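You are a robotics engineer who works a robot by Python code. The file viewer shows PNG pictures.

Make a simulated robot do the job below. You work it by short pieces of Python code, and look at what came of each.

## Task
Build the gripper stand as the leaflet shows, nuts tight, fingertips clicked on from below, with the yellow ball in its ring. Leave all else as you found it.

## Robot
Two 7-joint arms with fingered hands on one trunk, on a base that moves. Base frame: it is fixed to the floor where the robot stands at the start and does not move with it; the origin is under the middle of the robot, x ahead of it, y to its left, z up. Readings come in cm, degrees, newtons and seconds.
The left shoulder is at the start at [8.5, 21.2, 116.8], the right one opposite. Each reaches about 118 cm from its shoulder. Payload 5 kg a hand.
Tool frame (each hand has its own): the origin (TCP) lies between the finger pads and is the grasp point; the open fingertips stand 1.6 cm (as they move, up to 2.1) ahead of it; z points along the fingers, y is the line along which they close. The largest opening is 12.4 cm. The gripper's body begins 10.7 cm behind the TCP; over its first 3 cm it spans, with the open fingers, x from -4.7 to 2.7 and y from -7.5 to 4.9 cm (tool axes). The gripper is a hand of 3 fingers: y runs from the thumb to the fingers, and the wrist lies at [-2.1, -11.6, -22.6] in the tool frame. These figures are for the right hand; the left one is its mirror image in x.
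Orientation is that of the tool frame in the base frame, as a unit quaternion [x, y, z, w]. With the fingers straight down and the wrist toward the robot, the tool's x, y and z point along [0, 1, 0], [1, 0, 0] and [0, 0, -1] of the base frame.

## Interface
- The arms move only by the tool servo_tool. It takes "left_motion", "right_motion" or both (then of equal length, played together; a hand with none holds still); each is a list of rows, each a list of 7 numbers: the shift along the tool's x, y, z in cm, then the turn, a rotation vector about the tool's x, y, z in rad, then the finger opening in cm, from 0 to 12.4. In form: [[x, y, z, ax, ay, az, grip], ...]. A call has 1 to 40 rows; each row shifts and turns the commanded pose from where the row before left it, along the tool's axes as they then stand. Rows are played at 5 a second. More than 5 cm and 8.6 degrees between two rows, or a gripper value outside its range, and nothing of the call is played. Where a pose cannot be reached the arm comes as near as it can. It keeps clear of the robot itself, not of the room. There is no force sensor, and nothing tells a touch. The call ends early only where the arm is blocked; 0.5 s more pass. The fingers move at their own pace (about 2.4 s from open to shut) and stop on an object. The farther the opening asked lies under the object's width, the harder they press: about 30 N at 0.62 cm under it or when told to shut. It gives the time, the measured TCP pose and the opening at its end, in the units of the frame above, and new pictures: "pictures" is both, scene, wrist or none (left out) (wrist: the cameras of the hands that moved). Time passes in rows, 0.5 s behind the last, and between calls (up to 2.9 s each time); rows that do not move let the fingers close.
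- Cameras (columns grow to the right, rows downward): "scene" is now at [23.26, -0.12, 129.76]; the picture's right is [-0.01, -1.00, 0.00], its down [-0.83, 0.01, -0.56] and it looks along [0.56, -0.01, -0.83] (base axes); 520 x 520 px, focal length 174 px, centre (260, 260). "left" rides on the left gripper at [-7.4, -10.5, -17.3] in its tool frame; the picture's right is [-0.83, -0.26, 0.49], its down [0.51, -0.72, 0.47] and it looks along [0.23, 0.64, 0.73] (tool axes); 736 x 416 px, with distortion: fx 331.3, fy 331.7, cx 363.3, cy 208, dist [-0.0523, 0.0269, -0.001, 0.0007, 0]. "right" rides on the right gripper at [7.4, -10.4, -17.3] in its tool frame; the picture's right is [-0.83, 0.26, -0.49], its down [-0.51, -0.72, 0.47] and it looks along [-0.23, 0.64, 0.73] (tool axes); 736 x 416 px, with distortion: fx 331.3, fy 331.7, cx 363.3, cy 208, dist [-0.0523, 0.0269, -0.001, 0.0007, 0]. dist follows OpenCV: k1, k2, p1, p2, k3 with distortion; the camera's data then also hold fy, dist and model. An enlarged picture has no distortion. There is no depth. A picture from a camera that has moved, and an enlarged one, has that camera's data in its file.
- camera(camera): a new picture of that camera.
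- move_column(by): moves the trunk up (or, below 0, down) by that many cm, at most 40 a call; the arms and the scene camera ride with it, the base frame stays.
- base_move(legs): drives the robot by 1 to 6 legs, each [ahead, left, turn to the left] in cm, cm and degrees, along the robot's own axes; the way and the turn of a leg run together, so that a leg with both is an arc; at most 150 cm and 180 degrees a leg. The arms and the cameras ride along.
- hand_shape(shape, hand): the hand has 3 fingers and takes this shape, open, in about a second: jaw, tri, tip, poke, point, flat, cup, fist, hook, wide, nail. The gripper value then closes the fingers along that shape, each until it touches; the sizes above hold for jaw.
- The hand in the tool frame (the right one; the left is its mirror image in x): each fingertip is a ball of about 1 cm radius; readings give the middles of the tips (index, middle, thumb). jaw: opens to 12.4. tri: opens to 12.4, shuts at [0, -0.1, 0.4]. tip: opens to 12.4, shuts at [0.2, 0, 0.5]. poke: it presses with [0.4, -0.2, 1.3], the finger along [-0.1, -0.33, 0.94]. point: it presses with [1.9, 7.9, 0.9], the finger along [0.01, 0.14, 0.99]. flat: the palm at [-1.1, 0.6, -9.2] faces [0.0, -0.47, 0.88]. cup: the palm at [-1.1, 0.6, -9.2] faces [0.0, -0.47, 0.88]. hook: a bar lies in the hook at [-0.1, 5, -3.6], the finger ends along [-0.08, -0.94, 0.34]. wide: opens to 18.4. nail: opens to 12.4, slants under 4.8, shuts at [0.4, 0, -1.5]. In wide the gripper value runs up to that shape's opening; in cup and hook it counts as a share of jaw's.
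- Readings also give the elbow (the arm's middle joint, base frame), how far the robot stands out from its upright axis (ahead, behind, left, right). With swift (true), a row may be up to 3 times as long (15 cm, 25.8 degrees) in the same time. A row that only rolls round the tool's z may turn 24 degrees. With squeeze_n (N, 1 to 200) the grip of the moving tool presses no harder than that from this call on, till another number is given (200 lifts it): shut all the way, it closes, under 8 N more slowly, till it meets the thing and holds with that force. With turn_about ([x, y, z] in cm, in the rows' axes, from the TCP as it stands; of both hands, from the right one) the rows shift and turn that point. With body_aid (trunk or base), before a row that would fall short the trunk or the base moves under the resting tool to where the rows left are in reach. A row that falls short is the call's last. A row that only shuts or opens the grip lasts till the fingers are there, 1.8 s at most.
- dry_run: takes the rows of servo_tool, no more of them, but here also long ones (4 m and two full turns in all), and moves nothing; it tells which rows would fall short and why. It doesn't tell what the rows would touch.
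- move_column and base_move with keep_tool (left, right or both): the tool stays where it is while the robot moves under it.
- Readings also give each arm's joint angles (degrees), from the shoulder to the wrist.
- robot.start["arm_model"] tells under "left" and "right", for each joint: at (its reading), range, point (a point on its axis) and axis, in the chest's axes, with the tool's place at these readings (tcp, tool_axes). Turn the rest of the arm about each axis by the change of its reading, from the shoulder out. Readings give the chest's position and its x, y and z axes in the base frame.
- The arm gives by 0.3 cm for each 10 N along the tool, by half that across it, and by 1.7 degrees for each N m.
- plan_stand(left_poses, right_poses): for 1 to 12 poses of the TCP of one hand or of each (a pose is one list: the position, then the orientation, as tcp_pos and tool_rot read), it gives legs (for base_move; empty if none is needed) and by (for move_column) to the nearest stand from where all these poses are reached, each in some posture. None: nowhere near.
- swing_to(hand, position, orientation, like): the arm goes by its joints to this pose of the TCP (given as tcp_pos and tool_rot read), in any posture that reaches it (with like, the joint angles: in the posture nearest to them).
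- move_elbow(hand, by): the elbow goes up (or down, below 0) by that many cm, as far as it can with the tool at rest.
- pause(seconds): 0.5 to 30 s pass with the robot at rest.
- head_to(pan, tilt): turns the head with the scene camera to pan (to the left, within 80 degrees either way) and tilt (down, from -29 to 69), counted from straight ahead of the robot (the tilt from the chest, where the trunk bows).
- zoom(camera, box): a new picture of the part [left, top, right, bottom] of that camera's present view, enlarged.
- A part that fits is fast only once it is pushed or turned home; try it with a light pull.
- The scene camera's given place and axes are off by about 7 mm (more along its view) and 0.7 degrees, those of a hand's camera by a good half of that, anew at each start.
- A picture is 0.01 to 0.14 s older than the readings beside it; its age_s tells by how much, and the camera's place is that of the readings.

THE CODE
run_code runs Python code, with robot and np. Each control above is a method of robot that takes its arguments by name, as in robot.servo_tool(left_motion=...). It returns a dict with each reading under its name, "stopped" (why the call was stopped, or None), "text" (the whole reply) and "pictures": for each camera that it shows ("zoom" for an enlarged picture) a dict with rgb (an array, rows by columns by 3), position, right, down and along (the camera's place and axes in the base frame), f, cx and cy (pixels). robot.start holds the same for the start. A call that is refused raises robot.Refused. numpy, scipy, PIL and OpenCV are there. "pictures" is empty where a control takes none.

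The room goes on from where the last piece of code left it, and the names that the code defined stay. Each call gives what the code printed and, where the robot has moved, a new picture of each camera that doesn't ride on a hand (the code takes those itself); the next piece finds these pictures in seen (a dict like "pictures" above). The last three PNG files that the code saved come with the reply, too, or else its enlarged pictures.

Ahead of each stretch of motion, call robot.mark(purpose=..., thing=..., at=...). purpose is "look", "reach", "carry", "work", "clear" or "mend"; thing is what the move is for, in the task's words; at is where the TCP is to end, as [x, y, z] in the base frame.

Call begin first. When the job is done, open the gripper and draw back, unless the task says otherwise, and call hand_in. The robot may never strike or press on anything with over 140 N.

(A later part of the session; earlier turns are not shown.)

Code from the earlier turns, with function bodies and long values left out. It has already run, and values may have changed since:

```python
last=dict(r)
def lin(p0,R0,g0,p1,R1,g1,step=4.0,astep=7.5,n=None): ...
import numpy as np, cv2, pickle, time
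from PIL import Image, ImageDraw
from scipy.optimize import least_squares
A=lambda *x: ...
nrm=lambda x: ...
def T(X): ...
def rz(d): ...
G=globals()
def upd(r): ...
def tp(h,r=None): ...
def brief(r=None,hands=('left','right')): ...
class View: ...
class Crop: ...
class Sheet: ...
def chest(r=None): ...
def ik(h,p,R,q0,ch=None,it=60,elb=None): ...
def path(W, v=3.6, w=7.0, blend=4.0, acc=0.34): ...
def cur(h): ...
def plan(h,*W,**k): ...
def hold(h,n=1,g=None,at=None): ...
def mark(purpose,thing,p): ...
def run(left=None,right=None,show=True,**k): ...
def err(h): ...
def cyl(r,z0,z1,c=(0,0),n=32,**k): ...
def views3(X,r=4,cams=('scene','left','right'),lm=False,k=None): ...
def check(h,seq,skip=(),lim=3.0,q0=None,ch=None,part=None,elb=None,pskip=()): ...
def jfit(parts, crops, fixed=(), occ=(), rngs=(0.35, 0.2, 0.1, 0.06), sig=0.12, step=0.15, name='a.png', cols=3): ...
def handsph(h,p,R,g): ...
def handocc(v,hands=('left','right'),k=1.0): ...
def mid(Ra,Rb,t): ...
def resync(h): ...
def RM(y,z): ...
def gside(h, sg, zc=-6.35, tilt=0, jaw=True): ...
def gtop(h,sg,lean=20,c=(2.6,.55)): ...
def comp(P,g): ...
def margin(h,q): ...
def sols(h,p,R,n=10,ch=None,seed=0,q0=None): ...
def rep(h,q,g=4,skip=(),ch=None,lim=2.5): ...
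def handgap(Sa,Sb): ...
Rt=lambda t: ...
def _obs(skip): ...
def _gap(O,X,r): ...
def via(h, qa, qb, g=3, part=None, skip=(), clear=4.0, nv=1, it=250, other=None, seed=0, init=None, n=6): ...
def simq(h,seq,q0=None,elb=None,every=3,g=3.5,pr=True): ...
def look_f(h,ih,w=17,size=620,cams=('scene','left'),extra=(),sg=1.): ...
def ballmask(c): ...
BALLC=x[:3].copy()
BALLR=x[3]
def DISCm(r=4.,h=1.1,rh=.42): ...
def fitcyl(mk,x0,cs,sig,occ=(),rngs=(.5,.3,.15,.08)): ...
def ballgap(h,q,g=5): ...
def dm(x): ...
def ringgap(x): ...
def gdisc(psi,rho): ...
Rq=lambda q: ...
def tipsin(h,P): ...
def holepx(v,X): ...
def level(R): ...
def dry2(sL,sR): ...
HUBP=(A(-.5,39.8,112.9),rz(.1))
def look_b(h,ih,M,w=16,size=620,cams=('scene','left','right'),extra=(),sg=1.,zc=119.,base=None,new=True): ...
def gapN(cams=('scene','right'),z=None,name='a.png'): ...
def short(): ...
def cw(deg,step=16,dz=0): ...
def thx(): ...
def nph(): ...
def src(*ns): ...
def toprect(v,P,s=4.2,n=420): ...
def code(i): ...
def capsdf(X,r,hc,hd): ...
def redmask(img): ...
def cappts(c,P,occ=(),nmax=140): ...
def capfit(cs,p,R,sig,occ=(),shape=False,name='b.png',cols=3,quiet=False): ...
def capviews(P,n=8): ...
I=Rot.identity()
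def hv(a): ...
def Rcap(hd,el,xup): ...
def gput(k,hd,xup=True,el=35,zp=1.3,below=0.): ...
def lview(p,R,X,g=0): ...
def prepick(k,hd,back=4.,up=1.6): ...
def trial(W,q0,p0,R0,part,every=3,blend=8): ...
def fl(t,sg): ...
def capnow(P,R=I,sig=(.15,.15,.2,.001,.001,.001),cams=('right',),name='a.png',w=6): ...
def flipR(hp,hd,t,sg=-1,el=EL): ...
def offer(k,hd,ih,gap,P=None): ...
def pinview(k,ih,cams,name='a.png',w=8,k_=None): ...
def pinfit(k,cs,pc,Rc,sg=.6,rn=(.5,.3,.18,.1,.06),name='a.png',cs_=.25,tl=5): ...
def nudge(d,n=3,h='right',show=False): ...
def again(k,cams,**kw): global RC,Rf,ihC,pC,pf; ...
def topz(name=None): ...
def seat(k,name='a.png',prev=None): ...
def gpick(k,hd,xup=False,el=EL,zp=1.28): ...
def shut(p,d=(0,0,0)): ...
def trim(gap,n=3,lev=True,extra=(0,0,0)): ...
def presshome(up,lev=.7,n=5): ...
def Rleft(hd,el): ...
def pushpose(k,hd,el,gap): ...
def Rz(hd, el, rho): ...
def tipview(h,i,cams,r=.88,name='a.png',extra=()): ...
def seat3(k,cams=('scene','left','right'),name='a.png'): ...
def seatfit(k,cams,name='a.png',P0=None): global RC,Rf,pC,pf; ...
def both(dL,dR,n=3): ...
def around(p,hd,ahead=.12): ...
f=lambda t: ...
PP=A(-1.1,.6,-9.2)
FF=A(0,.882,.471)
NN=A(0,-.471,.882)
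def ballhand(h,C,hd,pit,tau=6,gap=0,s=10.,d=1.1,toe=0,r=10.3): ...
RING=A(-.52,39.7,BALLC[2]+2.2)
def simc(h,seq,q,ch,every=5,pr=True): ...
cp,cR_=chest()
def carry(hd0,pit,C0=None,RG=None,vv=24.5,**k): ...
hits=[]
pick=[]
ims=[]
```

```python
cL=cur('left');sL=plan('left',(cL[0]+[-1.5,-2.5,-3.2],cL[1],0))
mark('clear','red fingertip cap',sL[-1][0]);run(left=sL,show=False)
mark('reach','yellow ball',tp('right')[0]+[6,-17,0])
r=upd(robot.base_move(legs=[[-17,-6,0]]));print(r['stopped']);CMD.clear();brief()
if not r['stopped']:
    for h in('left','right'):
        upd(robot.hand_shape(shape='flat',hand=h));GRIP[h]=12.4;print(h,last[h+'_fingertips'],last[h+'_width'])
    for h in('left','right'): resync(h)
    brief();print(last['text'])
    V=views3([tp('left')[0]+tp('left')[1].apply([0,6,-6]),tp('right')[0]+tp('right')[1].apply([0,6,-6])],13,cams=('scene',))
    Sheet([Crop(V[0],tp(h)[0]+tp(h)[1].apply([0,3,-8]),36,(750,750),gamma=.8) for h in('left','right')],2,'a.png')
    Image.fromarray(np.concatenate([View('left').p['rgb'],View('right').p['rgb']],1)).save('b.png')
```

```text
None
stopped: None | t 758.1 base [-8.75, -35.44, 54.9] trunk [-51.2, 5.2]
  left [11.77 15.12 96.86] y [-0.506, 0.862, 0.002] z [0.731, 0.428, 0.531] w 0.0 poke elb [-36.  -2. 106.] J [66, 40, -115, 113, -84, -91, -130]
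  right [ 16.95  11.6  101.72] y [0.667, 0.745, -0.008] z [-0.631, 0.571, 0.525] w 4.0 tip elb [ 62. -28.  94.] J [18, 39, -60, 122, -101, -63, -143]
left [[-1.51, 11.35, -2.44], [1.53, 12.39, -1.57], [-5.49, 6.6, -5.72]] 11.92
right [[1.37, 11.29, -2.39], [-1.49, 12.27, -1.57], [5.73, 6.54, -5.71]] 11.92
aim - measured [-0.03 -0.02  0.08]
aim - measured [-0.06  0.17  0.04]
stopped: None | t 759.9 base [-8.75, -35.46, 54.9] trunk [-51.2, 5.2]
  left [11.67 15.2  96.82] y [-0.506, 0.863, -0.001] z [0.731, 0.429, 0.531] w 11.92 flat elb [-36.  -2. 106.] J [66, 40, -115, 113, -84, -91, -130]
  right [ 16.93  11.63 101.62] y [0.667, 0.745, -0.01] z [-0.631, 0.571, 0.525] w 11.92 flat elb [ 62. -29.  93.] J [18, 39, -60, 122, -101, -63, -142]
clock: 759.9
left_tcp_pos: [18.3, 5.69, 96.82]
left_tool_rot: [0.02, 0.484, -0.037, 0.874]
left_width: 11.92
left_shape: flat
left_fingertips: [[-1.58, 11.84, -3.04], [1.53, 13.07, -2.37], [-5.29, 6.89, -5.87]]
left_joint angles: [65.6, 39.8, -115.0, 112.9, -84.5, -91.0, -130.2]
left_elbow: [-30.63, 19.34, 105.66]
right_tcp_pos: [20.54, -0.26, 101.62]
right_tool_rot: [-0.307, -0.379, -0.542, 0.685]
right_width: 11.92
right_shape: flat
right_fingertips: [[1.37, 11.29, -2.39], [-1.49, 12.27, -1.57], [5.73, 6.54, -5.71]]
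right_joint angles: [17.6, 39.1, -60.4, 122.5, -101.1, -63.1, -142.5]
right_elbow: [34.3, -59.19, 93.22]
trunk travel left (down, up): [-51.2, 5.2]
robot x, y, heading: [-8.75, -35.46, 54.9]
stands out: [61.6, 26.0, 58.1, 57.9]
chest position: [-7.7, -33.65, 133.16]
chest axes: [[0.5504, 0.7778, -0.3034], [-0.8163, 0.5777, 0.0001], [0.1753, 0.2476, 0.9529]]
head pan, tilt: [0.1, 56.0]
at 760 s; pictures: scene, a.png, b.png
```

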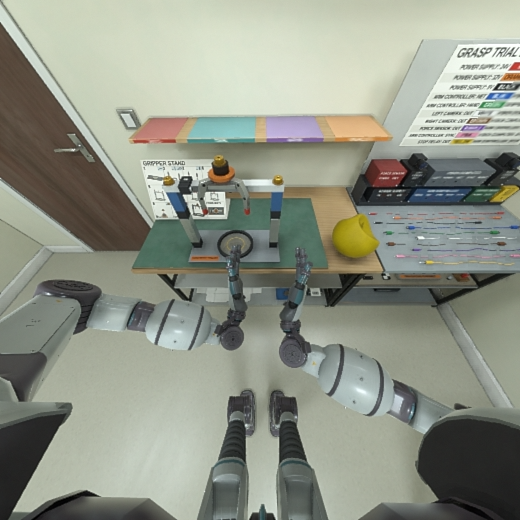

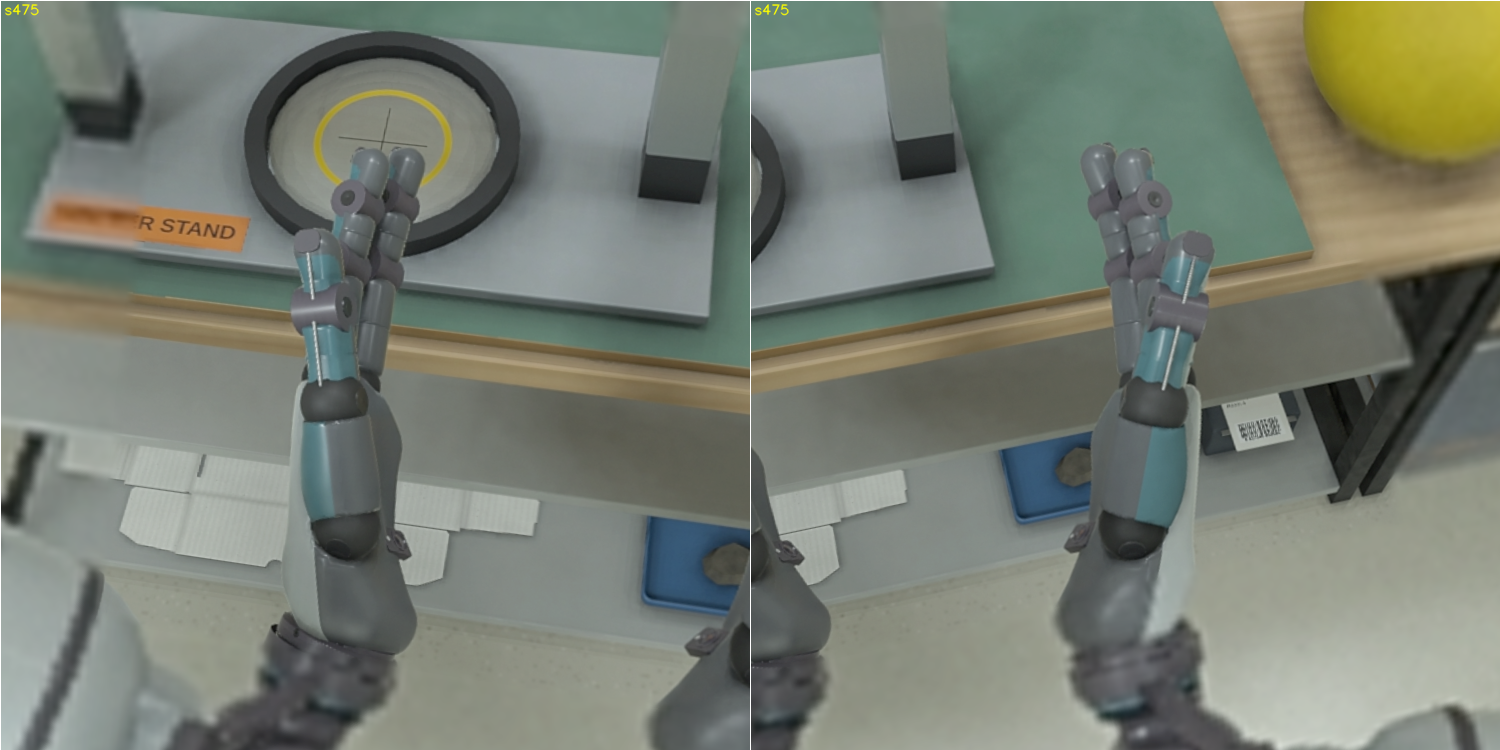

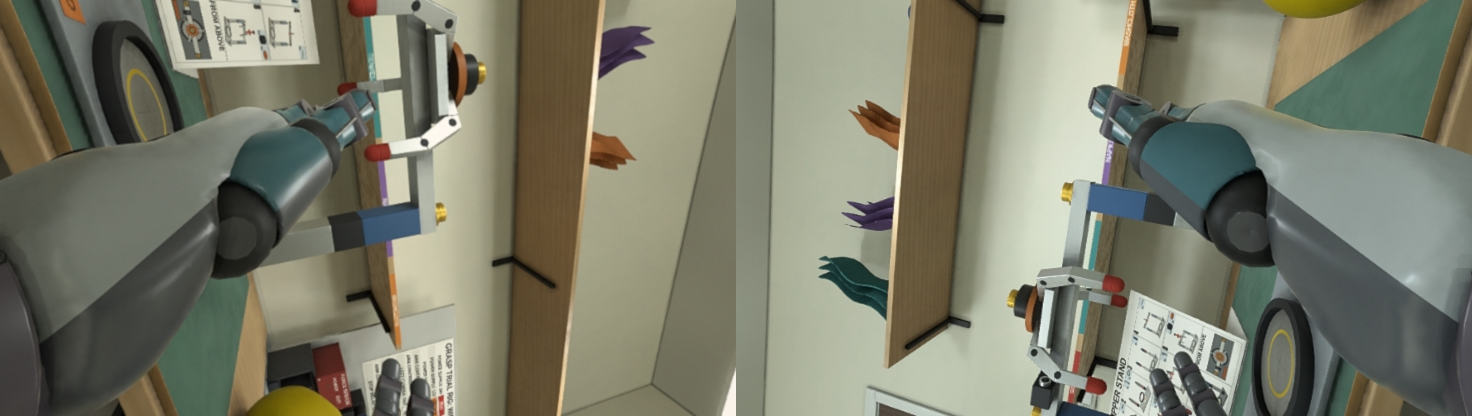

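```python
_hs0=handsph
def handsph(h,p,R,g):
    shp=G.get('SHAPE',{}).get(h) or last[h+'_shape']
    if shp!='flat': return _hs0(h,p,R,g)
    s=1 if h=='right' else -1;P0=PP*[0,1,1];L=[]
    for x,ss in((1.5,(12.8,10.5,8,5.5,3)),(-1.5,(14.2,11.8,9.3,6.5,3.5))):
        for i,t in enumerate(ss): L.append((P0+FF*t+[x*s*(.8+.2*t/14),0,0]-NN*(0 if i==0 else .2),1.05 if i==0 else 1.3,'ftip' if i==0 else 'finger'))
    for t,x,r in((7.1,5.3,1.1),(4.5,5,1.4),(1,4.4,1.7),(-3,3.6,2.2)): L.append((P0+FF*t+[x*s,0,0]-NN*(r-1.1),r,'thumb'))
    for x in(0,-2): L+=[((x*s,2.2,-11),2.6,'palm'),((x*s,-1.3,-13),2.8,'palm'),((x*s,-4.8,-15),2.9,'palm')]
    L+=[((-2*s,-8,-18),3.6,'palm'),((7.9*s,-11.3,-18.4),2.9,'camera'),((3.5*s,-10,-19.5),2.2,'camera')]
    return [(p+R.apply(c),r,n) for c,r,n in L]
vs=View('scene');vs.look([BALLC],14);vs.look([A(-.52,39.7,80)],11);vs.look([HUBP[0]+[0,0,3]],8)
RINGM=[cyl(9.12,78.66,80.2,n=64,edges='tB'),cyl(7.78,80.2,80.2,solid=False,edges='t',n=64)]
(pr,Rr),=jfit([(RINGM,A(-.52,39.7,0),I,(.6,.6,.001,.001,.001,.001))],[Crop(vs,A(-.52,39.7,80),24,(700,700),gamma=.8)],occ=handocc(vs,k=1.3),sig=.001,rngs=(.8,.5,.3,.15),name='b.png')
def ballpts(v,C,occ=None,w=30):
    c=Crop(v,C,w,(750,750));m=ballmask(c);Q=max(cv2.findContours(m,cv2.RETR_EXTERNAL,cv2.CHAIN_APPROX_NONE)[0],key=len)[::8,0]+.5
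    o,R=v.pose();D=R.apply(np.c_[c.ton(Q),np.ones(len(Q))]);D/=np.linalg.norm(D,axis=1)[:,None];return c,Q,o,D
def ballfit(views,C0,r=None,sig=(2,2,2),name='a.png',tol=.25):
    Ds=[ballpts(v,C0) for v in views];x=np.r_[C0,r or BALLR]
    def res(x): return np.concatenate([np.linalg.norm(np.cross(x[:3]-o,D),axis=1)-x[3] for c,Q,o,D in Ds])
    for s_ in(.8,.4,.2,.12):
        def f(x):
            e=res(x);return np.r_[np.sign(e)*s_*np.sqrt(np.log1p((e/s_)**2))/.1,(x[:3]-C0)/A(sig),(x[3]-(r or BALLR))/(1e-3 if r else 1)]
        x=least_squares(f,x).x
    e=res(x);k=0
    for c,Q,o,D in Ds:
        for q,ee in zip(Q,e[k:k+len(Q)]): cv2.circle(c.show,(int(q[0]),int(q[1])),2,(0,255,255) if abs(ee)<tol else (255,0,0),-1)
        k+=len(Q);q=c.px(x[:3])[0];d=np.linalg.norm(x[:3]-o);cv2.circle(c.show,(int(q[0]),int(q[1])),int(c.f*x[3]/np.sqrt(d*d-x[3]**2)),(255,255,255),1,cv2.LINE_AA)
    G['sh']=Sheet([d[0] for d in Ds],3,name);print('ball',x.round(2),'inl %.2f'%(abs(e)<tol).mean());return x
x=ballfit([vs],BALLC,r=10.33,sig=(2,2,.01));x=ballfit([vs,VIEWS['s474'],VIEWS['l187']],BALLC)
```

```text
part 0 [-0.54 39.68 -0.  ] tilt/turn [-0. -0.  0.] moved [-0.02 -0.02 -0.  ] axis [-0.0, 0.0, 1.0]
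  cams [ 0. -0.]
ball [58.01 40.45 84.36 10.33] inl 0.69
ball [57.79 40.16 84.6  10.21] inl 0.62
at 760 s; pictures: b.png
```

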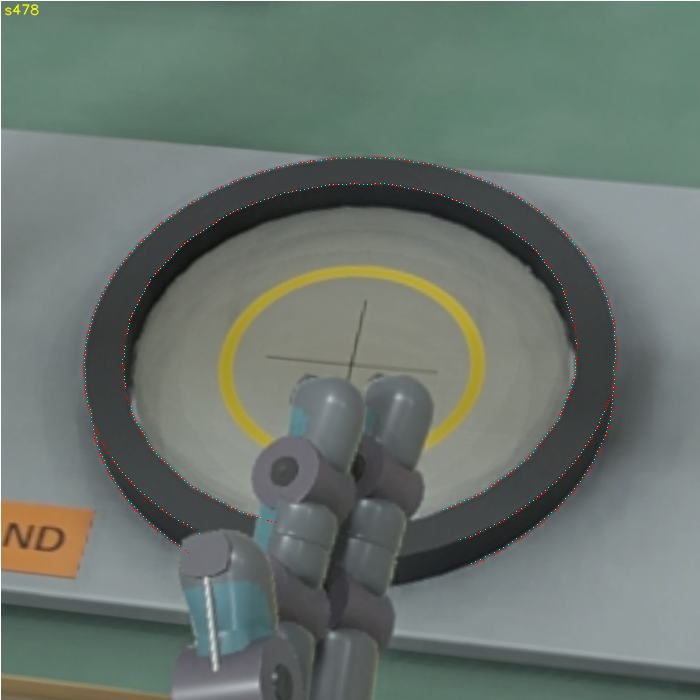

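```python
BC=A(57.9,40.3,84.4);HB,PB_=-16,18;KB=dict(s=9.3,tau=5,r=10.28)
OB=OBST.pop('ball',None)
pre={h:ballhand(h,BC+[0,0,.6],HB,PB_,gap=3.,**KB) for h in('left','right')}
cL=cur('left');cR=cur('right')
sR=plan('right',(A(40,14,97),mid(cR[1],pre['right'][1],.5),12.4),(pre['right'][0]-hv(HB)*15+[1,0,4.5],pre['right'][1],12.4),(*pre['right'],12.4,.7),blend=9)
sL=plan('left',(pre['left'][0]+[-14,-12,5],mid(cL[1],pre['left'][1],.8),12.4),(*pre['left'],12.4,.7),blend=9,v=2.7)
n=max(len(sL),len(sR));sL=hold('left',n-len(sL))+sL;print(len(sL),len(sR))
for h,s in(('left',sL),('right',sR)):
    simq(h,s,every=5);check(h,s,lim=5)
    print('  ball gap',[round(float(min(np.linalg.norm(c_-BC)-10.3-r_ for c_,r_,n_ in handsph(h,*x_))),1) for x_ in s])
print(min(handgap(handsph('left',*a),handsph('right',*b)) for a,b in zip(sL,sR)));print(dry2(sL,sR))
```

```text
22 20
0 [12. 15. 97.] J [60, 41, -108, 113, -86, -85, -131] m 29 elb [-37.  -5. 104.] | 
5 [24. 20. 94.] J [57, 35, -97, 112, -74, -63, -142] m 30 elb [-33.  -4. 101.] | 
10 [35. 25. 92.] J [74, 24, -108, 105, -49, -57, -147] m 25 elb [-24.   7. 106.] | 
15 [43. 31. 89.] J [84, 12, -115, 92, -37, -52, -141] m 31 elb [-15.  13. 112.] | 
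20 [50. 37. 87.] J [85, 3, -116, 76, -33, -41, -138] m 25 elb [ -7.  14. 113.] | table 2.9(ftip)
21 [51. 37. 86.] J [85, 2, -116, 75, -32, -40, -138] m 24 elb [ -6.  14. 112.] | table 2.6(ftip)
left 22 rows ikerr 0.0 end J [  85.    2. -116.   75.  -32.  -40. -138.] elb [ -6.  14. 112.] | gaps: table 2.6(ftip@21), postR 4.2(ftip@7)
  ball gap [44.6, 42.7, 40.0, 37.0, 34.1, 31.2, 28.3, 25.4, 22.6, 20.0, 17.6, 15.4, 13.4, 11.6, 10.0, 8.6, 7.4, 6.2, 5.2, 4.2, 3.4, 2.9]
0 [ 18.  12. 101.] J [16, 40, -59, 123, -100, -62, -142] m 20 elb [ 63. -29.  94.] | 
5 [34. 13. 98.] J [9, 62, -50, 127, -87, -59, -133] m 16 elb [ 75. -31. 108.] | 
10 [51. 17. 94.] J [8, 83, -48, 120, -79, -51, -114] m 23 elb [ 81. -29. 124.] | 
15 [61. 26. 89.] J [15, 81, -44, 104, -84, -30, -102] m 40 elb [ 81. -28. 122.] | 
19 [62. 34. 86.] J [25, 71, -45, 92, -95, -21, -93] m 52 elb [ 79. -25. 115.] | table 2.6(ftip)
right 20 rows ikerr 0.0 end J [ 25.  71. -45.  92. -95. -21. -93.] elb [ 79. -25. 115.] | gaps: table 2.6(ftip@19)
  ball gap [27.4, 25.4, 22.5, 19.5, 16.7, 14.1, 11.6, 9.4, 7.6, 6.2, 5.4, 5.2, 5.1, 4.8, 4.4, 3.7, 3.2, 3.1, 3.0, 2.9]
(np.float64(13.371664469072494), 'palm', 'palm')
every row is in reach
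left fingertips at the last pose, as now bent (base frame): [[64.8, 13.2, 84.6], [65.2, 13.2, 81.3], [61.1, 10.9, 89.9]]
right fingertips at the last pose, as now bent (base frame): [[81.8, -8.6, 84.5], [81.8, -8.0, 81.4], [79.5, -12.0, 90.3]]
True
at 760 s; pictures: scene
```

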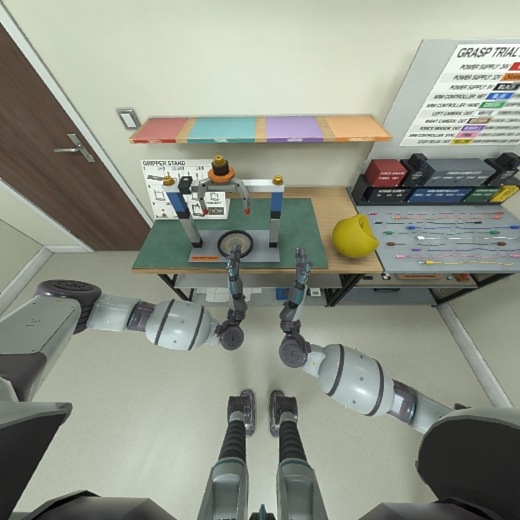

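```python
mark('reach','yellow ball',pre['right'][0])
run(left=sL,right=sR);print(last['left_fingertips'],last['right_fingertips'])
V=views3([BC],13)
cs=[Crop(v,BC,36,(620,620),gamma=.8,up=(0,0,1)) for v in V]
for c_ in cs:
    o=c_.v.pose()[0];q=c_.px(BC)[0];d=np.linalg.norm(BC-o);cv2.circle(c_.show,(int(q[0]),int(q[1])),int(c_.f*10.28/np.sqrt(d*d-10.28**2)),(255,255,255),1,cv2.LINE_AA)
    for h in('left','right'):
        p,R=tp(h);n=R.apply(NN);c_.dots([BC-n*10.28],(255,0,0),4)
sh=Sheet(cs,3,'a.png');Image.fromarray(np.concatenate([V[1].p['rgb'],V[2].p['rgb']],1)).save('b.png')
```

```text
stopped: None | t 764.8 base [-8.76, -35.45, 54.9] trunk [-51.2, 5.2]
  left [50.75 37.09 86.61] y [-0.198, 0.93, -0.31] z [0.98, 0.187, -0.063] w 11.92 flat elb [ -7.  13. 111.] J [82, 3, -111, 75, -34, -38, -142]
  right [62.19 33.73 86.6 ] y [0.659, 0.687, -0.307] z [-0.734, 0.676, -0.063] w 11.92 flat elb [ 79. -25. 116.] J [26, 72, -46, 92, -94, -21, -94]
   err left (array([0.16, 0.02, 0.11]), array([ 0.15, -0.24,  0.11]))
   err right (array([-0.2 ,  0.04,  0.1 ]), array([ 0.38, -0.  ,  0.05]))
[[-1.58, 11.84, -3.04], [1.53, 13.07, -2.37], [-5.14, 6.93, -5.87]] [[1.63, 11.82, -3.0], [-1.51, 13.13, -2.4], [5.16, 6.87, -5.87]]
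at 765 s; pictures: scene, a.png, b.png
```

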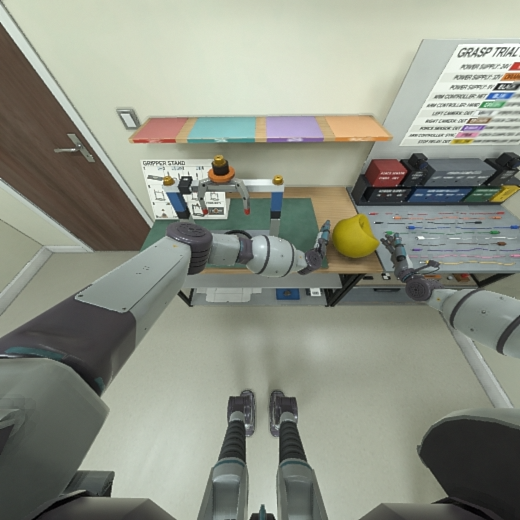

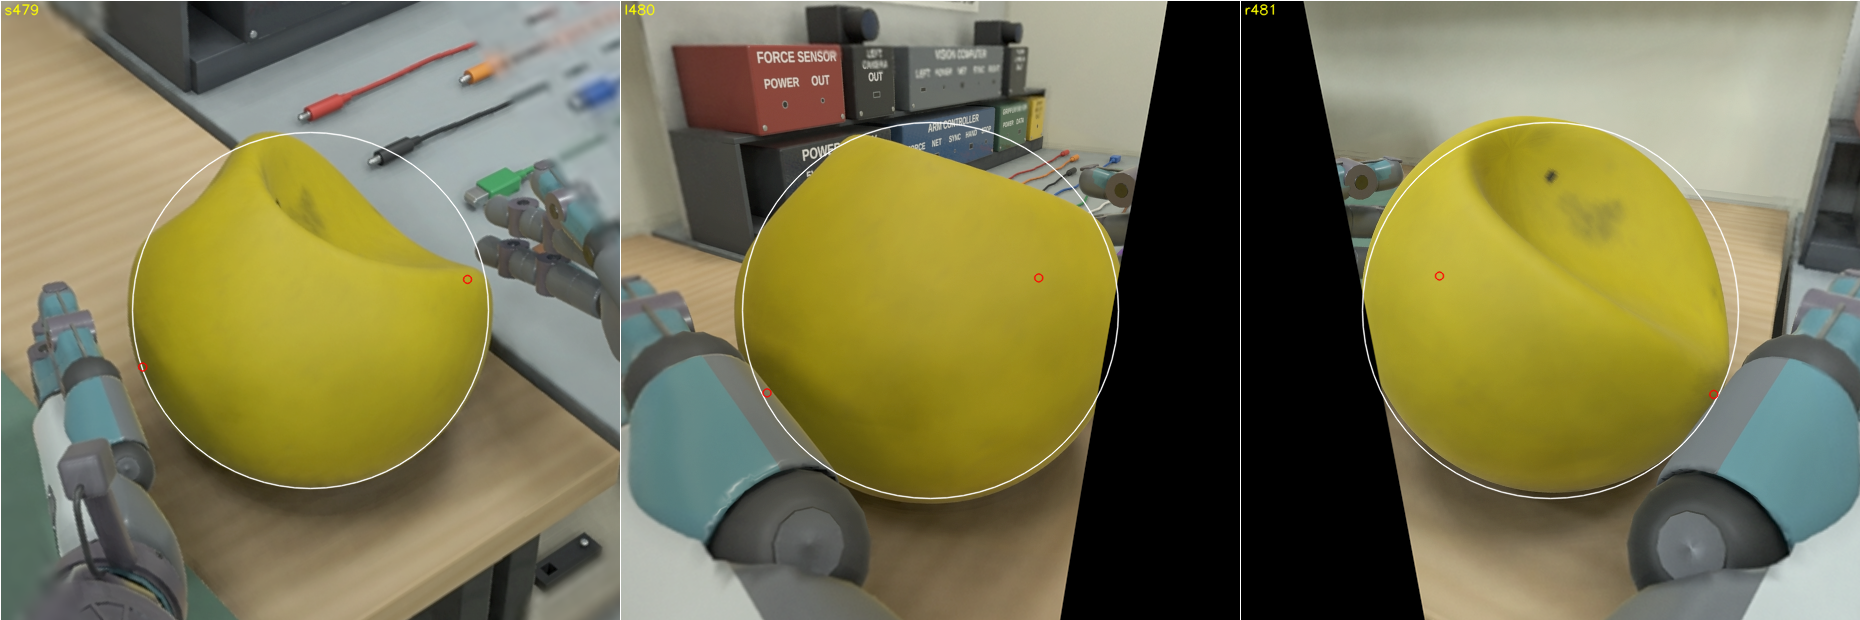

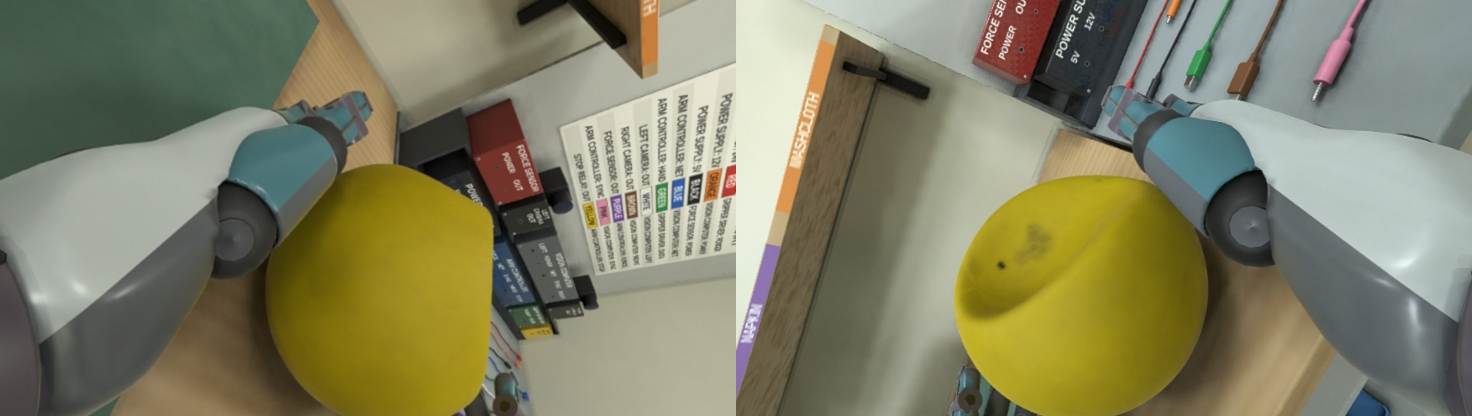

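```python
def onball(u,v_,C=BC,r=10.2):
    vv,n=sh(u,v_);o,d=vv.ray(n);b=d@(C-o);q=b*b-(C-o)@(C-o)+r*r;X=o+d*(b-np.sqrt(max(q,0)));e=X-C
    return X,'az %.0f el %.0f %s'%(np.degrees(np.arctan2(e[1],e[0])),np.degrees(np.arcsin(e[2]/np.linalg.norm(e))),X.round(1))
P=[]
for u,v_ in[(1468,165),(1490,222),(1555,280),(1640,330),(1700,362),(1724,375)]: X,t=onball(u,v_);P.append(X);print(t)
for u,v_ in[(258,165),(290,225),(350,262),(430,275)]: X,t=onball(u,v_);P.append(X);print('s',t)
P=np.array(P);m=P.mean(0);n=np.linalg.svd(P-m)[2][2];n*=np.sign(n[2]);print('rim normal',n,'dist',(m-BC)@n,'res',((P-m)@n).round(1))
for az in(-10,-16,-25,-35):
    els=np.arange(-40,60);d=np.c_[np.cos(np.radians(els))*np.cos(np.radians(az)),np.cos(np.radians(els))*np.sin(np.radians(az)),np.sin(np.radians(els))]*10.2
    print(az,'rim at el',els[np.argmax(d@n>(m-BC)@n)])
Sheet([Crop(V[2],BC+[9,-2.5,0],14,(800,800),gamma=.8,up=(0,0,1)).dots([BC+10.25*A(np.cos(np.radians(e))*np.cos(np.radians(a)),np.cos(np.radians(e))*np.sin(np.radians(a)),np.sin(np.radians(e))) for a in(-16,-26,-36) for e in(10,0,-10,-20)],(255,0,0),4),
       Crop(V[0],BC+[9,-2.5,0],14,(800,800),gamma=.8,up=(0,0,1))],2,'b.png')
```

```text
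az -115 el 62 [55.9 36.  93.4]
az -86 el 48 [58.4 33.5 91.9]
az -64 el 35 [61.5 32.8 90.3]
az -43 el 23 [64.8 33.8 88.3]
az -25 el 9 [67.  36.  86.1]
az -8 el -3 [68.  38.8 83.8]
s az 126 el 73 [56.2 42.7 94.2]
s az -143 el 66 [54.6 37.8 93.7]
s az -108 el 54 [56.1 34.6 92.6]
s az -74 el 39 [60.1 32.7 90.9]
rim normal [0.58 0.04 0.82] dist 6.192281152483917 res [-0.2  0.   0.4  0.7  0.3 -0.9  0.9 -0.5 -0.8  0.1]
-10 rim at el 4
-16 rim at el 5
-25 rim at el 8
-35 rim at el 12
at 765 s; pictures: b.png
```

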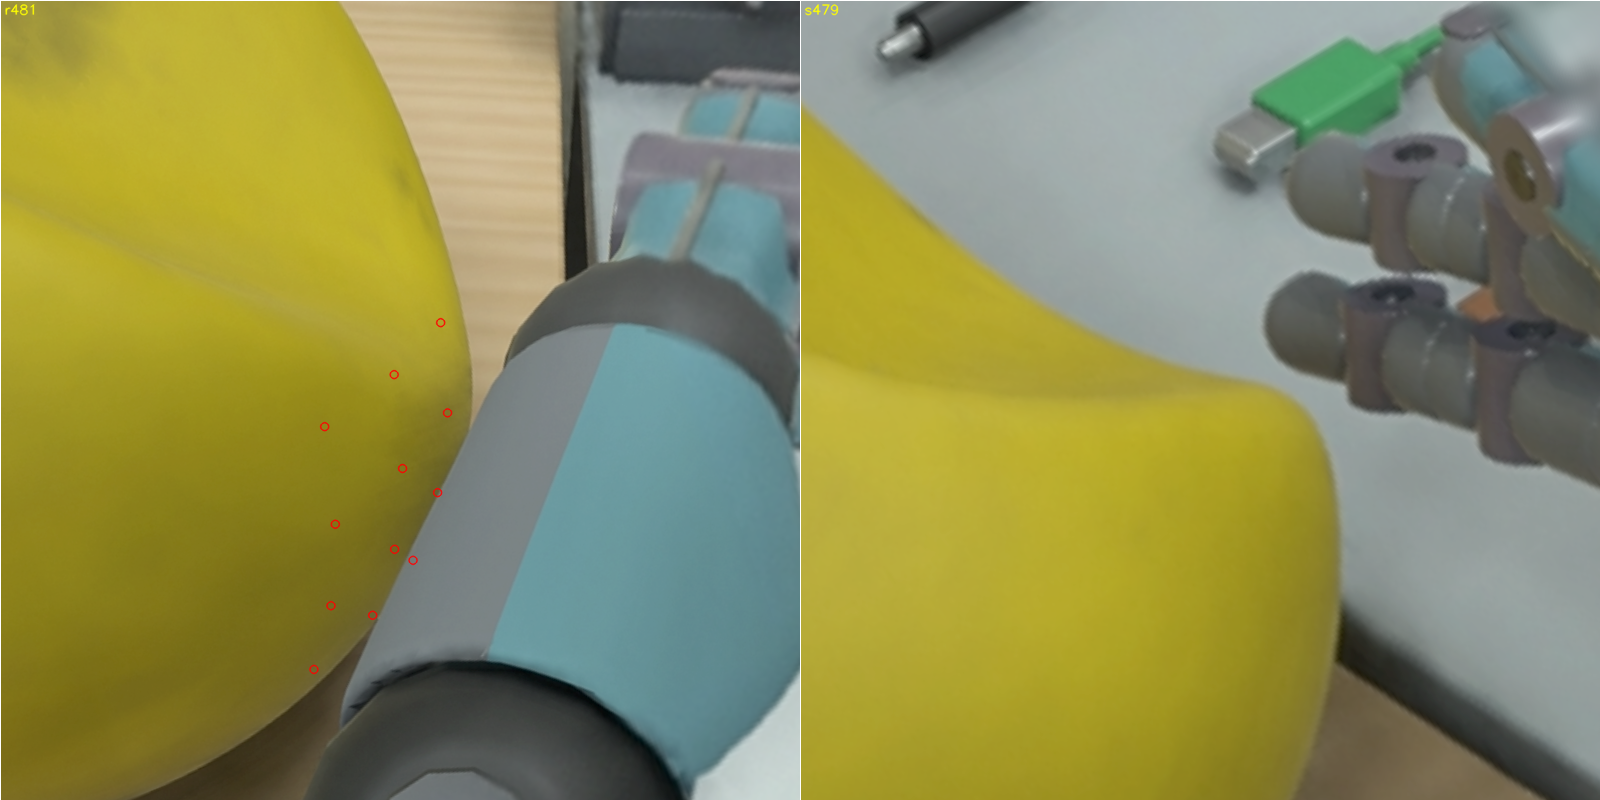

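```python
HB,PB_=-22,16;KB=dict(s=9.7,tau=8,r=10.28)
def bh(gap,C=None,hd=None): return {h:(*ballhand(h,BC if C is None else C,HB if hd is None else hd,PB_,gap=gap,**KB),12.4) for h in('left','right')}
g1,g0=bh(1.2),bh(-.1)
S={h:plan(h,(*g1[h],.6),(*g0[h],.25),blend=1) for h in g0}
for h in S: check(h,S[h],lim=4);print([round(float(min(np.linalg.norm(c_-BC)-10.28-r_ for c_,r_,n_ in handsph(h,*x_))),1) for x_ in S[h]])
assert dry2(S['left'],S['right'])
F0={h:np.array(last[h+'_fingertips']) for h in S}
def grip_state():
    for h in('left','right'):
        R=tp(h)[1];print('  ',h,'arm give %.2f'%(-err(h)[0]@R.apply(NN)),'err',*err(h),'finger give',(-(np.array(last[h+'_fingertips'])-F0[h])@NN).round(2),'x',(np.array(last[h+'_fingertips'])-F0[h])[:,0].round(2))
mark('reach','yellow ball',g0['right'][0]);run(**S,squeeze_n=40,show=False);grip_state()
def ballview(C,name='a.png',cams=('scene','left','right'),r=10.28):
    G['V']=views3([C],13,cams=cams);cs=[Crop(v,C,36,(620,620),gamma=.8,up=(0,0,1)) for v in V]
    for c_ in cs:
        o=c_.v.pose()[0];q=c_.px(C)[0];d=np.linalg.norm(C-o);cv2.circle(c_.show,(int(q[0]),int(q[1])),int(c_.f*r/np.sqrt(d*d-r*r)),(255,255,255),1,cv2.LINE_AA)
    G['sh']=Sheet(cs,3,name)
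ballview(BC)
```

```text
left 4 rows ikerr 0.0 end J [  79.    1. -109.   69.  -47.  -32. -131.] elb [ -6.  12. 109.] | gaps: table 1.9(ftip@2)
[2.6, 1.7, 0.6, -0.0]
right 4 rows ikerr 0.0 end J [  24.   67.  -44.   96.  -75.  -27. -114.] elb [ 77. -25. 112.] | gaps: table 1.9(ftip@2)
[2.6, 1.7, 0.6, -0.0]
every row is in reach
left fingertips at the last pose, as now bent (base frame): [[67.6, 10.9, 83.9], [68.2, 10.8, 80.6], [63.3, 9.1, 88.8]]
right fingertips at the last pose, as now bent (base frame): [[79.5, -7.9, 84.0], [79.8, -7.3, 80.6], [76.2, -11.0, 88.8]]
   left arm give 0.02 err [-0.02  0.08  0.19] [-0.11 -0.1   0.11] finger give [0. 0. 0.] x [0. 0. 0.]
   right arm give -0.10 err [-0.16 -0.11 -0.06] [ 0.14 -0.12  0.1 ] finger give [0. 0. 0.] x [0. 0. 0.]
at 766 s; pictures: scene, a.png
```

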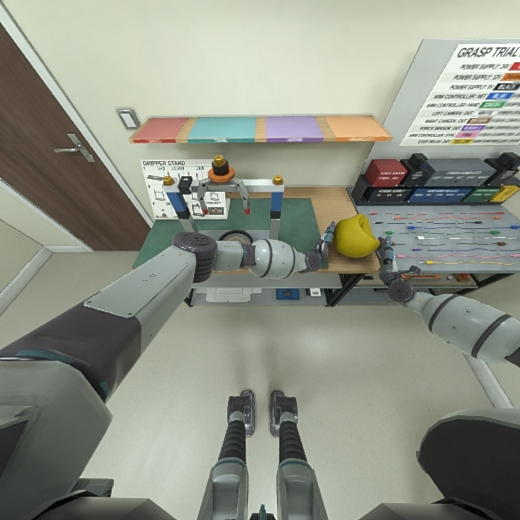

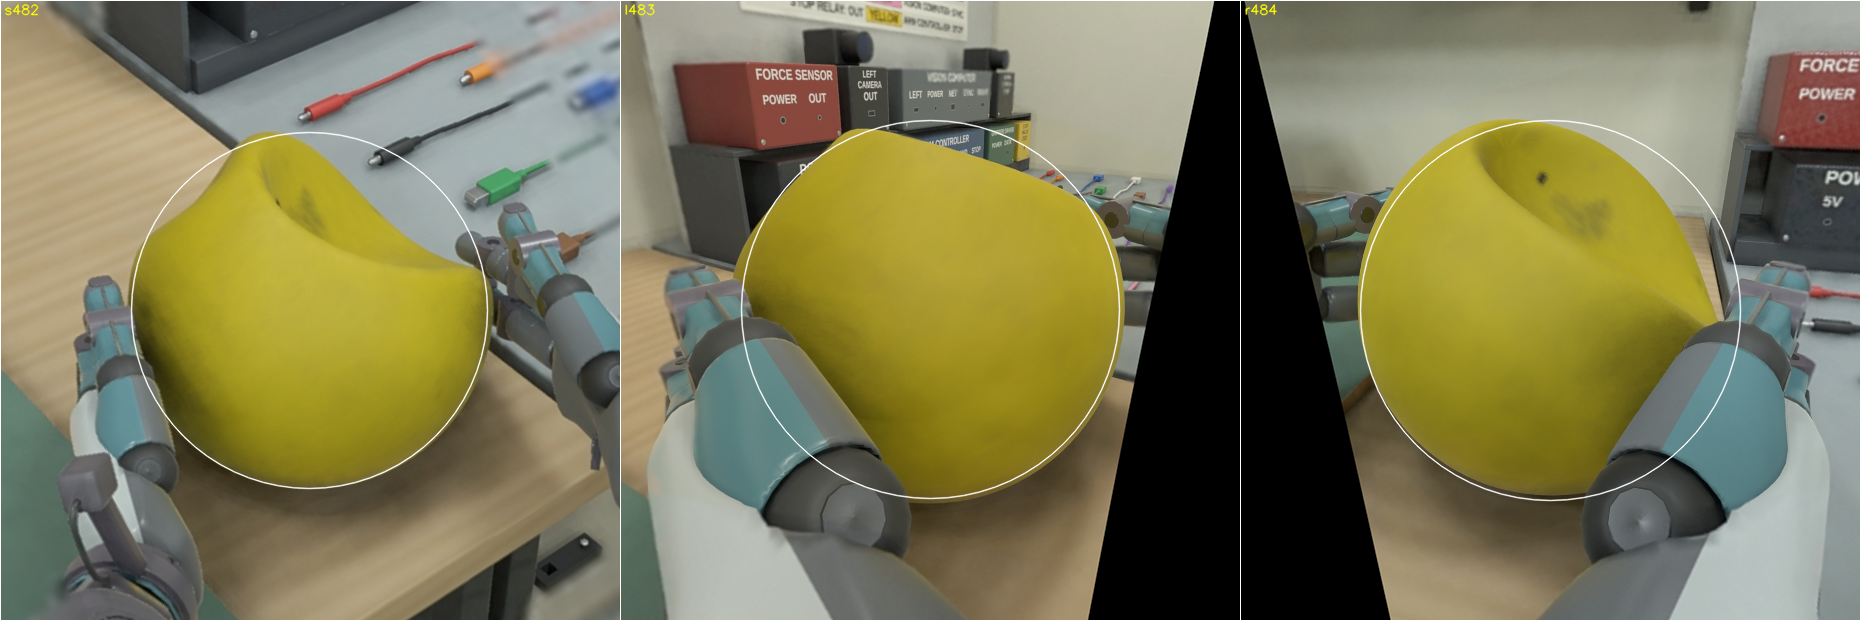

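```python
GAPB=-.7;g=bh(GAPB);S={h:lin(*cur(h),*g[h],n=3) for h in g};run(**S,show=False);grip_state();ballview(BC)
```

```text
left arm give -0.11 err [ 0.1  -0.01  0.1 ] [ 0.02 -0.22  0.2 ] finger give [0. 0. 0.] x [0. 0. 0.]
   right arm give -0.08 err [-0.08  0.06 -0.09] [ 0.06 -0.05 -0.01] finger give [0. 0. 0.] x [0. 0. 0.]
at 767 s; pictures: scene, a.png
```

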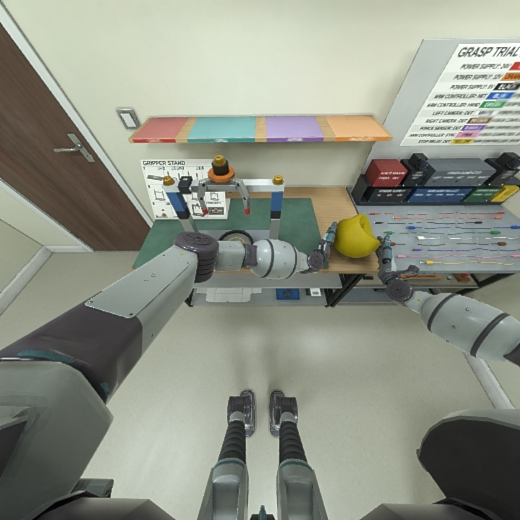

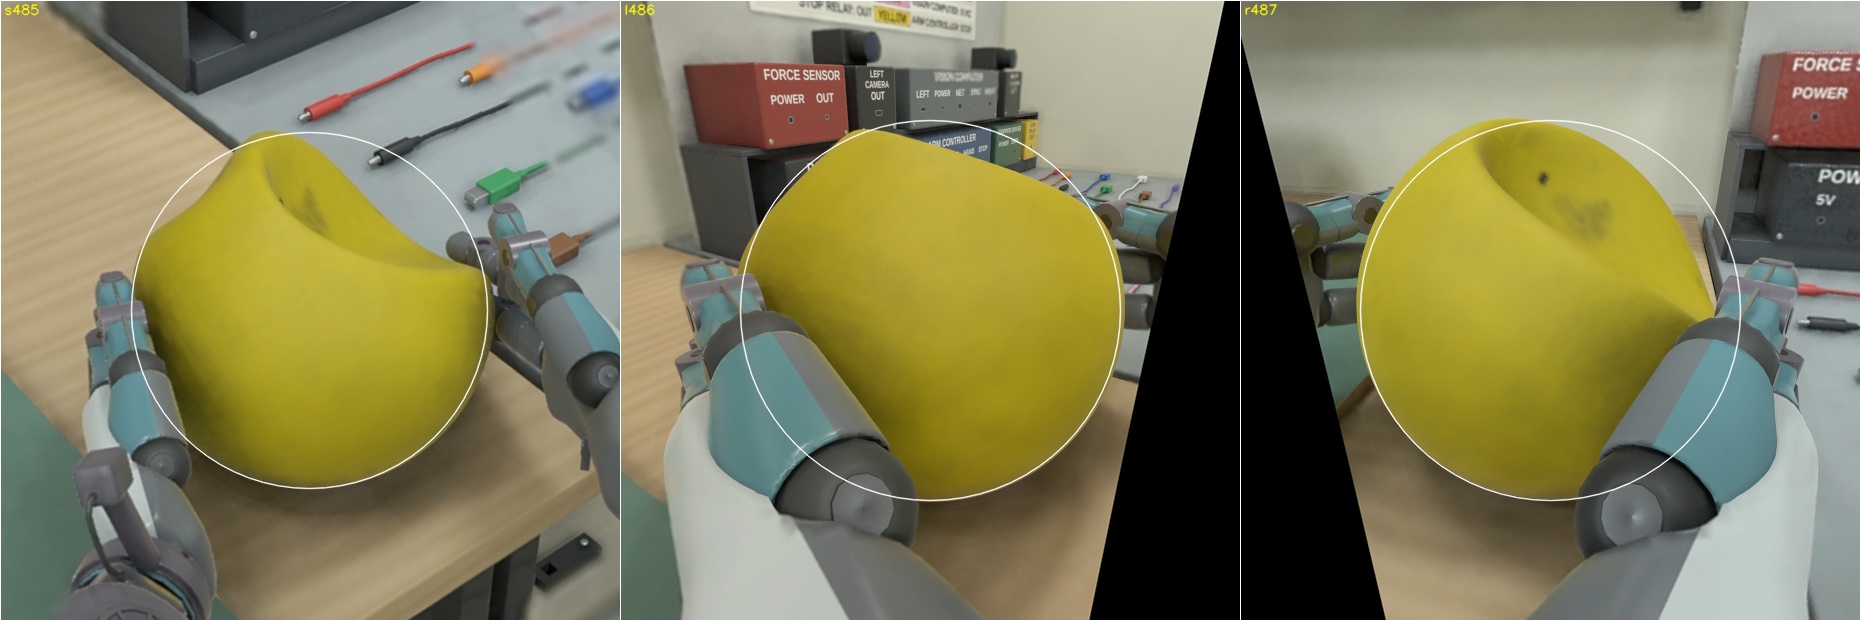

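```python
GAPB=-1.2;g=bh(GAPB);S={h:lin(*cur(h),*g[h],n=2) for h in g};run(**S,show=False);grip_state();ballview(BC)
```

```text
left arm give 0.07 err [-0.08  0.01  0.03] [ 0.07 -0.1   0.29] finger give [0.06 0.   0.  ] x [-0.04  0.    0.  ]
   right arm give -0.07 err [-0.13 -0.16  0.09] [0.   0.05 0.1 ] finger give [0.   0.11 0.  ] x [ 0.   -0.01  0.  ]
at 768 s; pictures: scene, a.png
```

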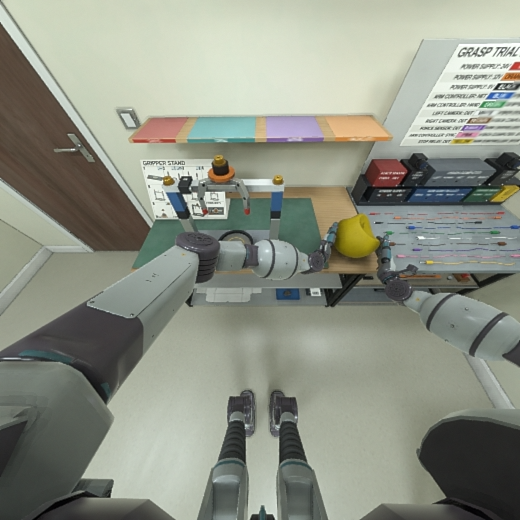

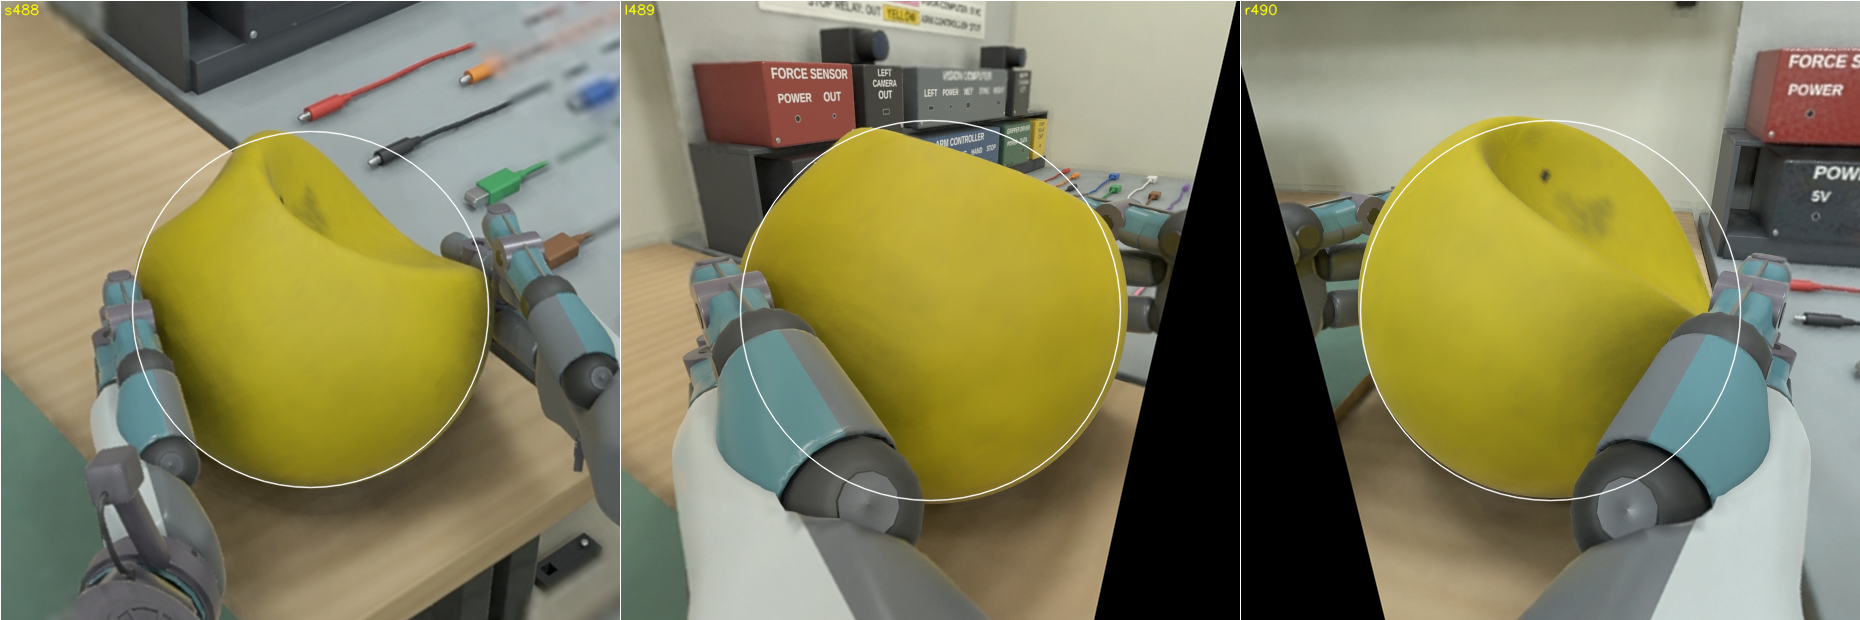

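```python
GAPB=-1.8;g=bh(GAPB);S={h:lin(*cur(h),*g[h],n=2) for h in g};run(**S,show=False);grip_state();ballview(BC)
```

```text
left arm give 0.41 err [-0.33  0.26 -0.06] [0.11 0.07 0.68] finger give [0.06 0.   0.  ] x [-0.04  0.    0.  ]
   right arm give 0.26 err [ 0.21 -0.19  0.02] [ 0.01 -0.23 -0.22] finger give [0.16 0.11 0.  ] x [ 0.   -0.01  0.  ]
at 768 s; pictures: scene, a.png
```

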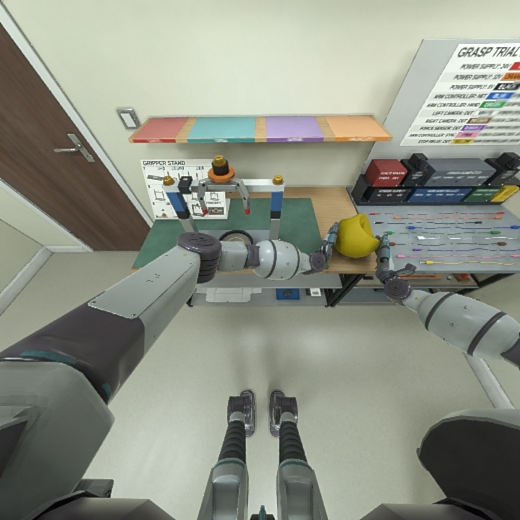

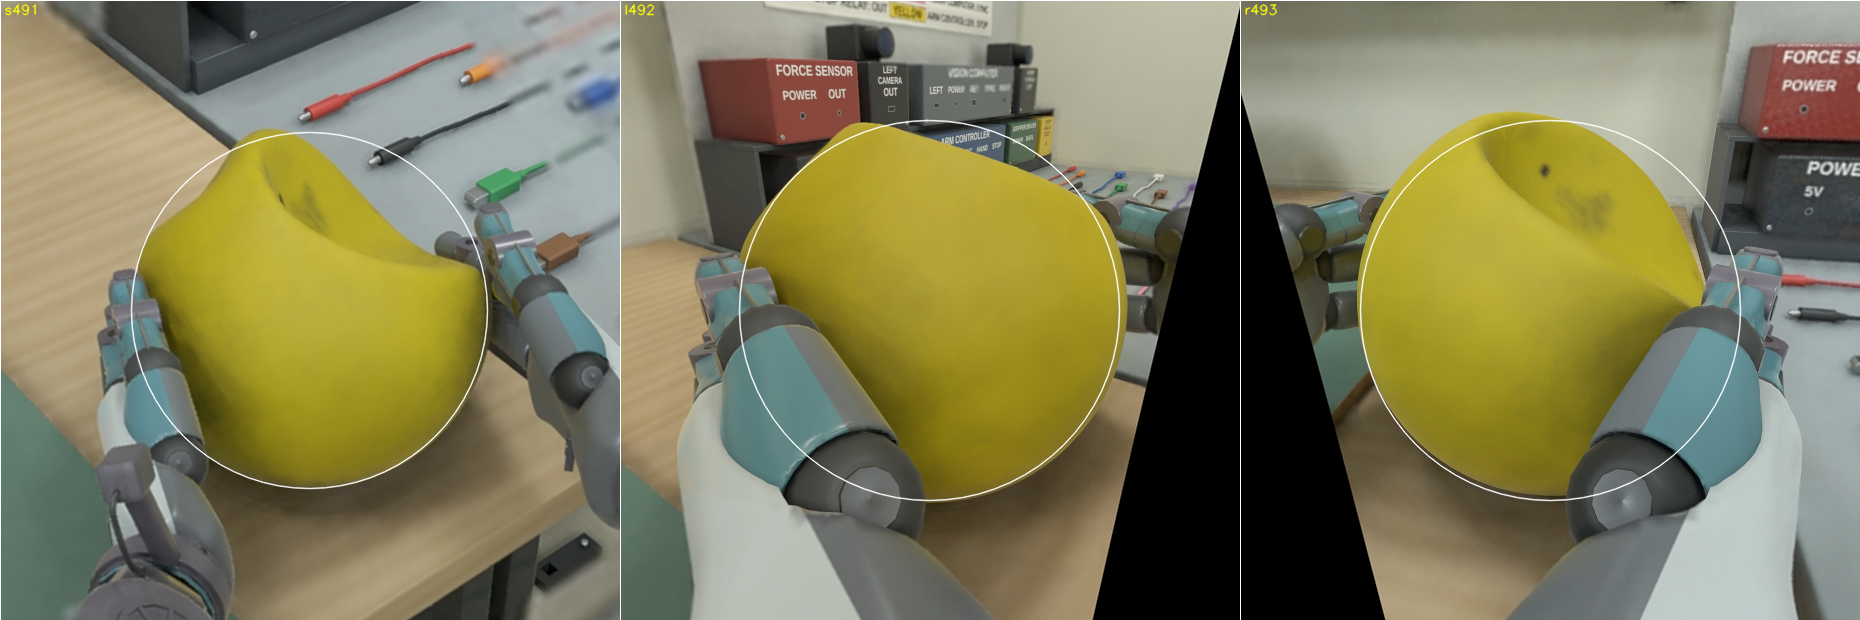

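```python
GAPB=-2.0
Cs=[BC,BC+[0,0,.4],BC+[-.1,0,1.3],BC+[-.3,-.1,2.5],BC+[-.6,-.2,3.6],BC+[-.8,-.3,4.2]]
S={h:[bh(GAPB,C)[h] for C in Cs] for h in('left','right')}
mark('carry','yellow ball',ballhand('right',RING,0,PB_,gap=GAPB,**KB)[0])
run(**S,show=False);grip_state();CB=Cs[-1];ballview(CB)
x=ballfit([V[0]],CB,r=10.33,sig=(2,.01,2),name='b.png');print(CB)
```

```text
left arm give 0.31 err [-0.3   0.06 -0.11] [-0.14  0.1   0.93] finger give [-0.15  0.    0.  ] x [-0.09  0.    0.  ]
   right arm give 0.38 err [ 0.38 -0.07 -0.02] [-0.18 -0.23 -0.43] finger give [ 0.05 -0.02  0.  ] x [-0.06  0.08  0.  ]
ball [57.86 40.   84.17 10.33] inl 0.38
[57.1 40.  88.6]
at 770 s; pictures: scene, a.png, b.png
```

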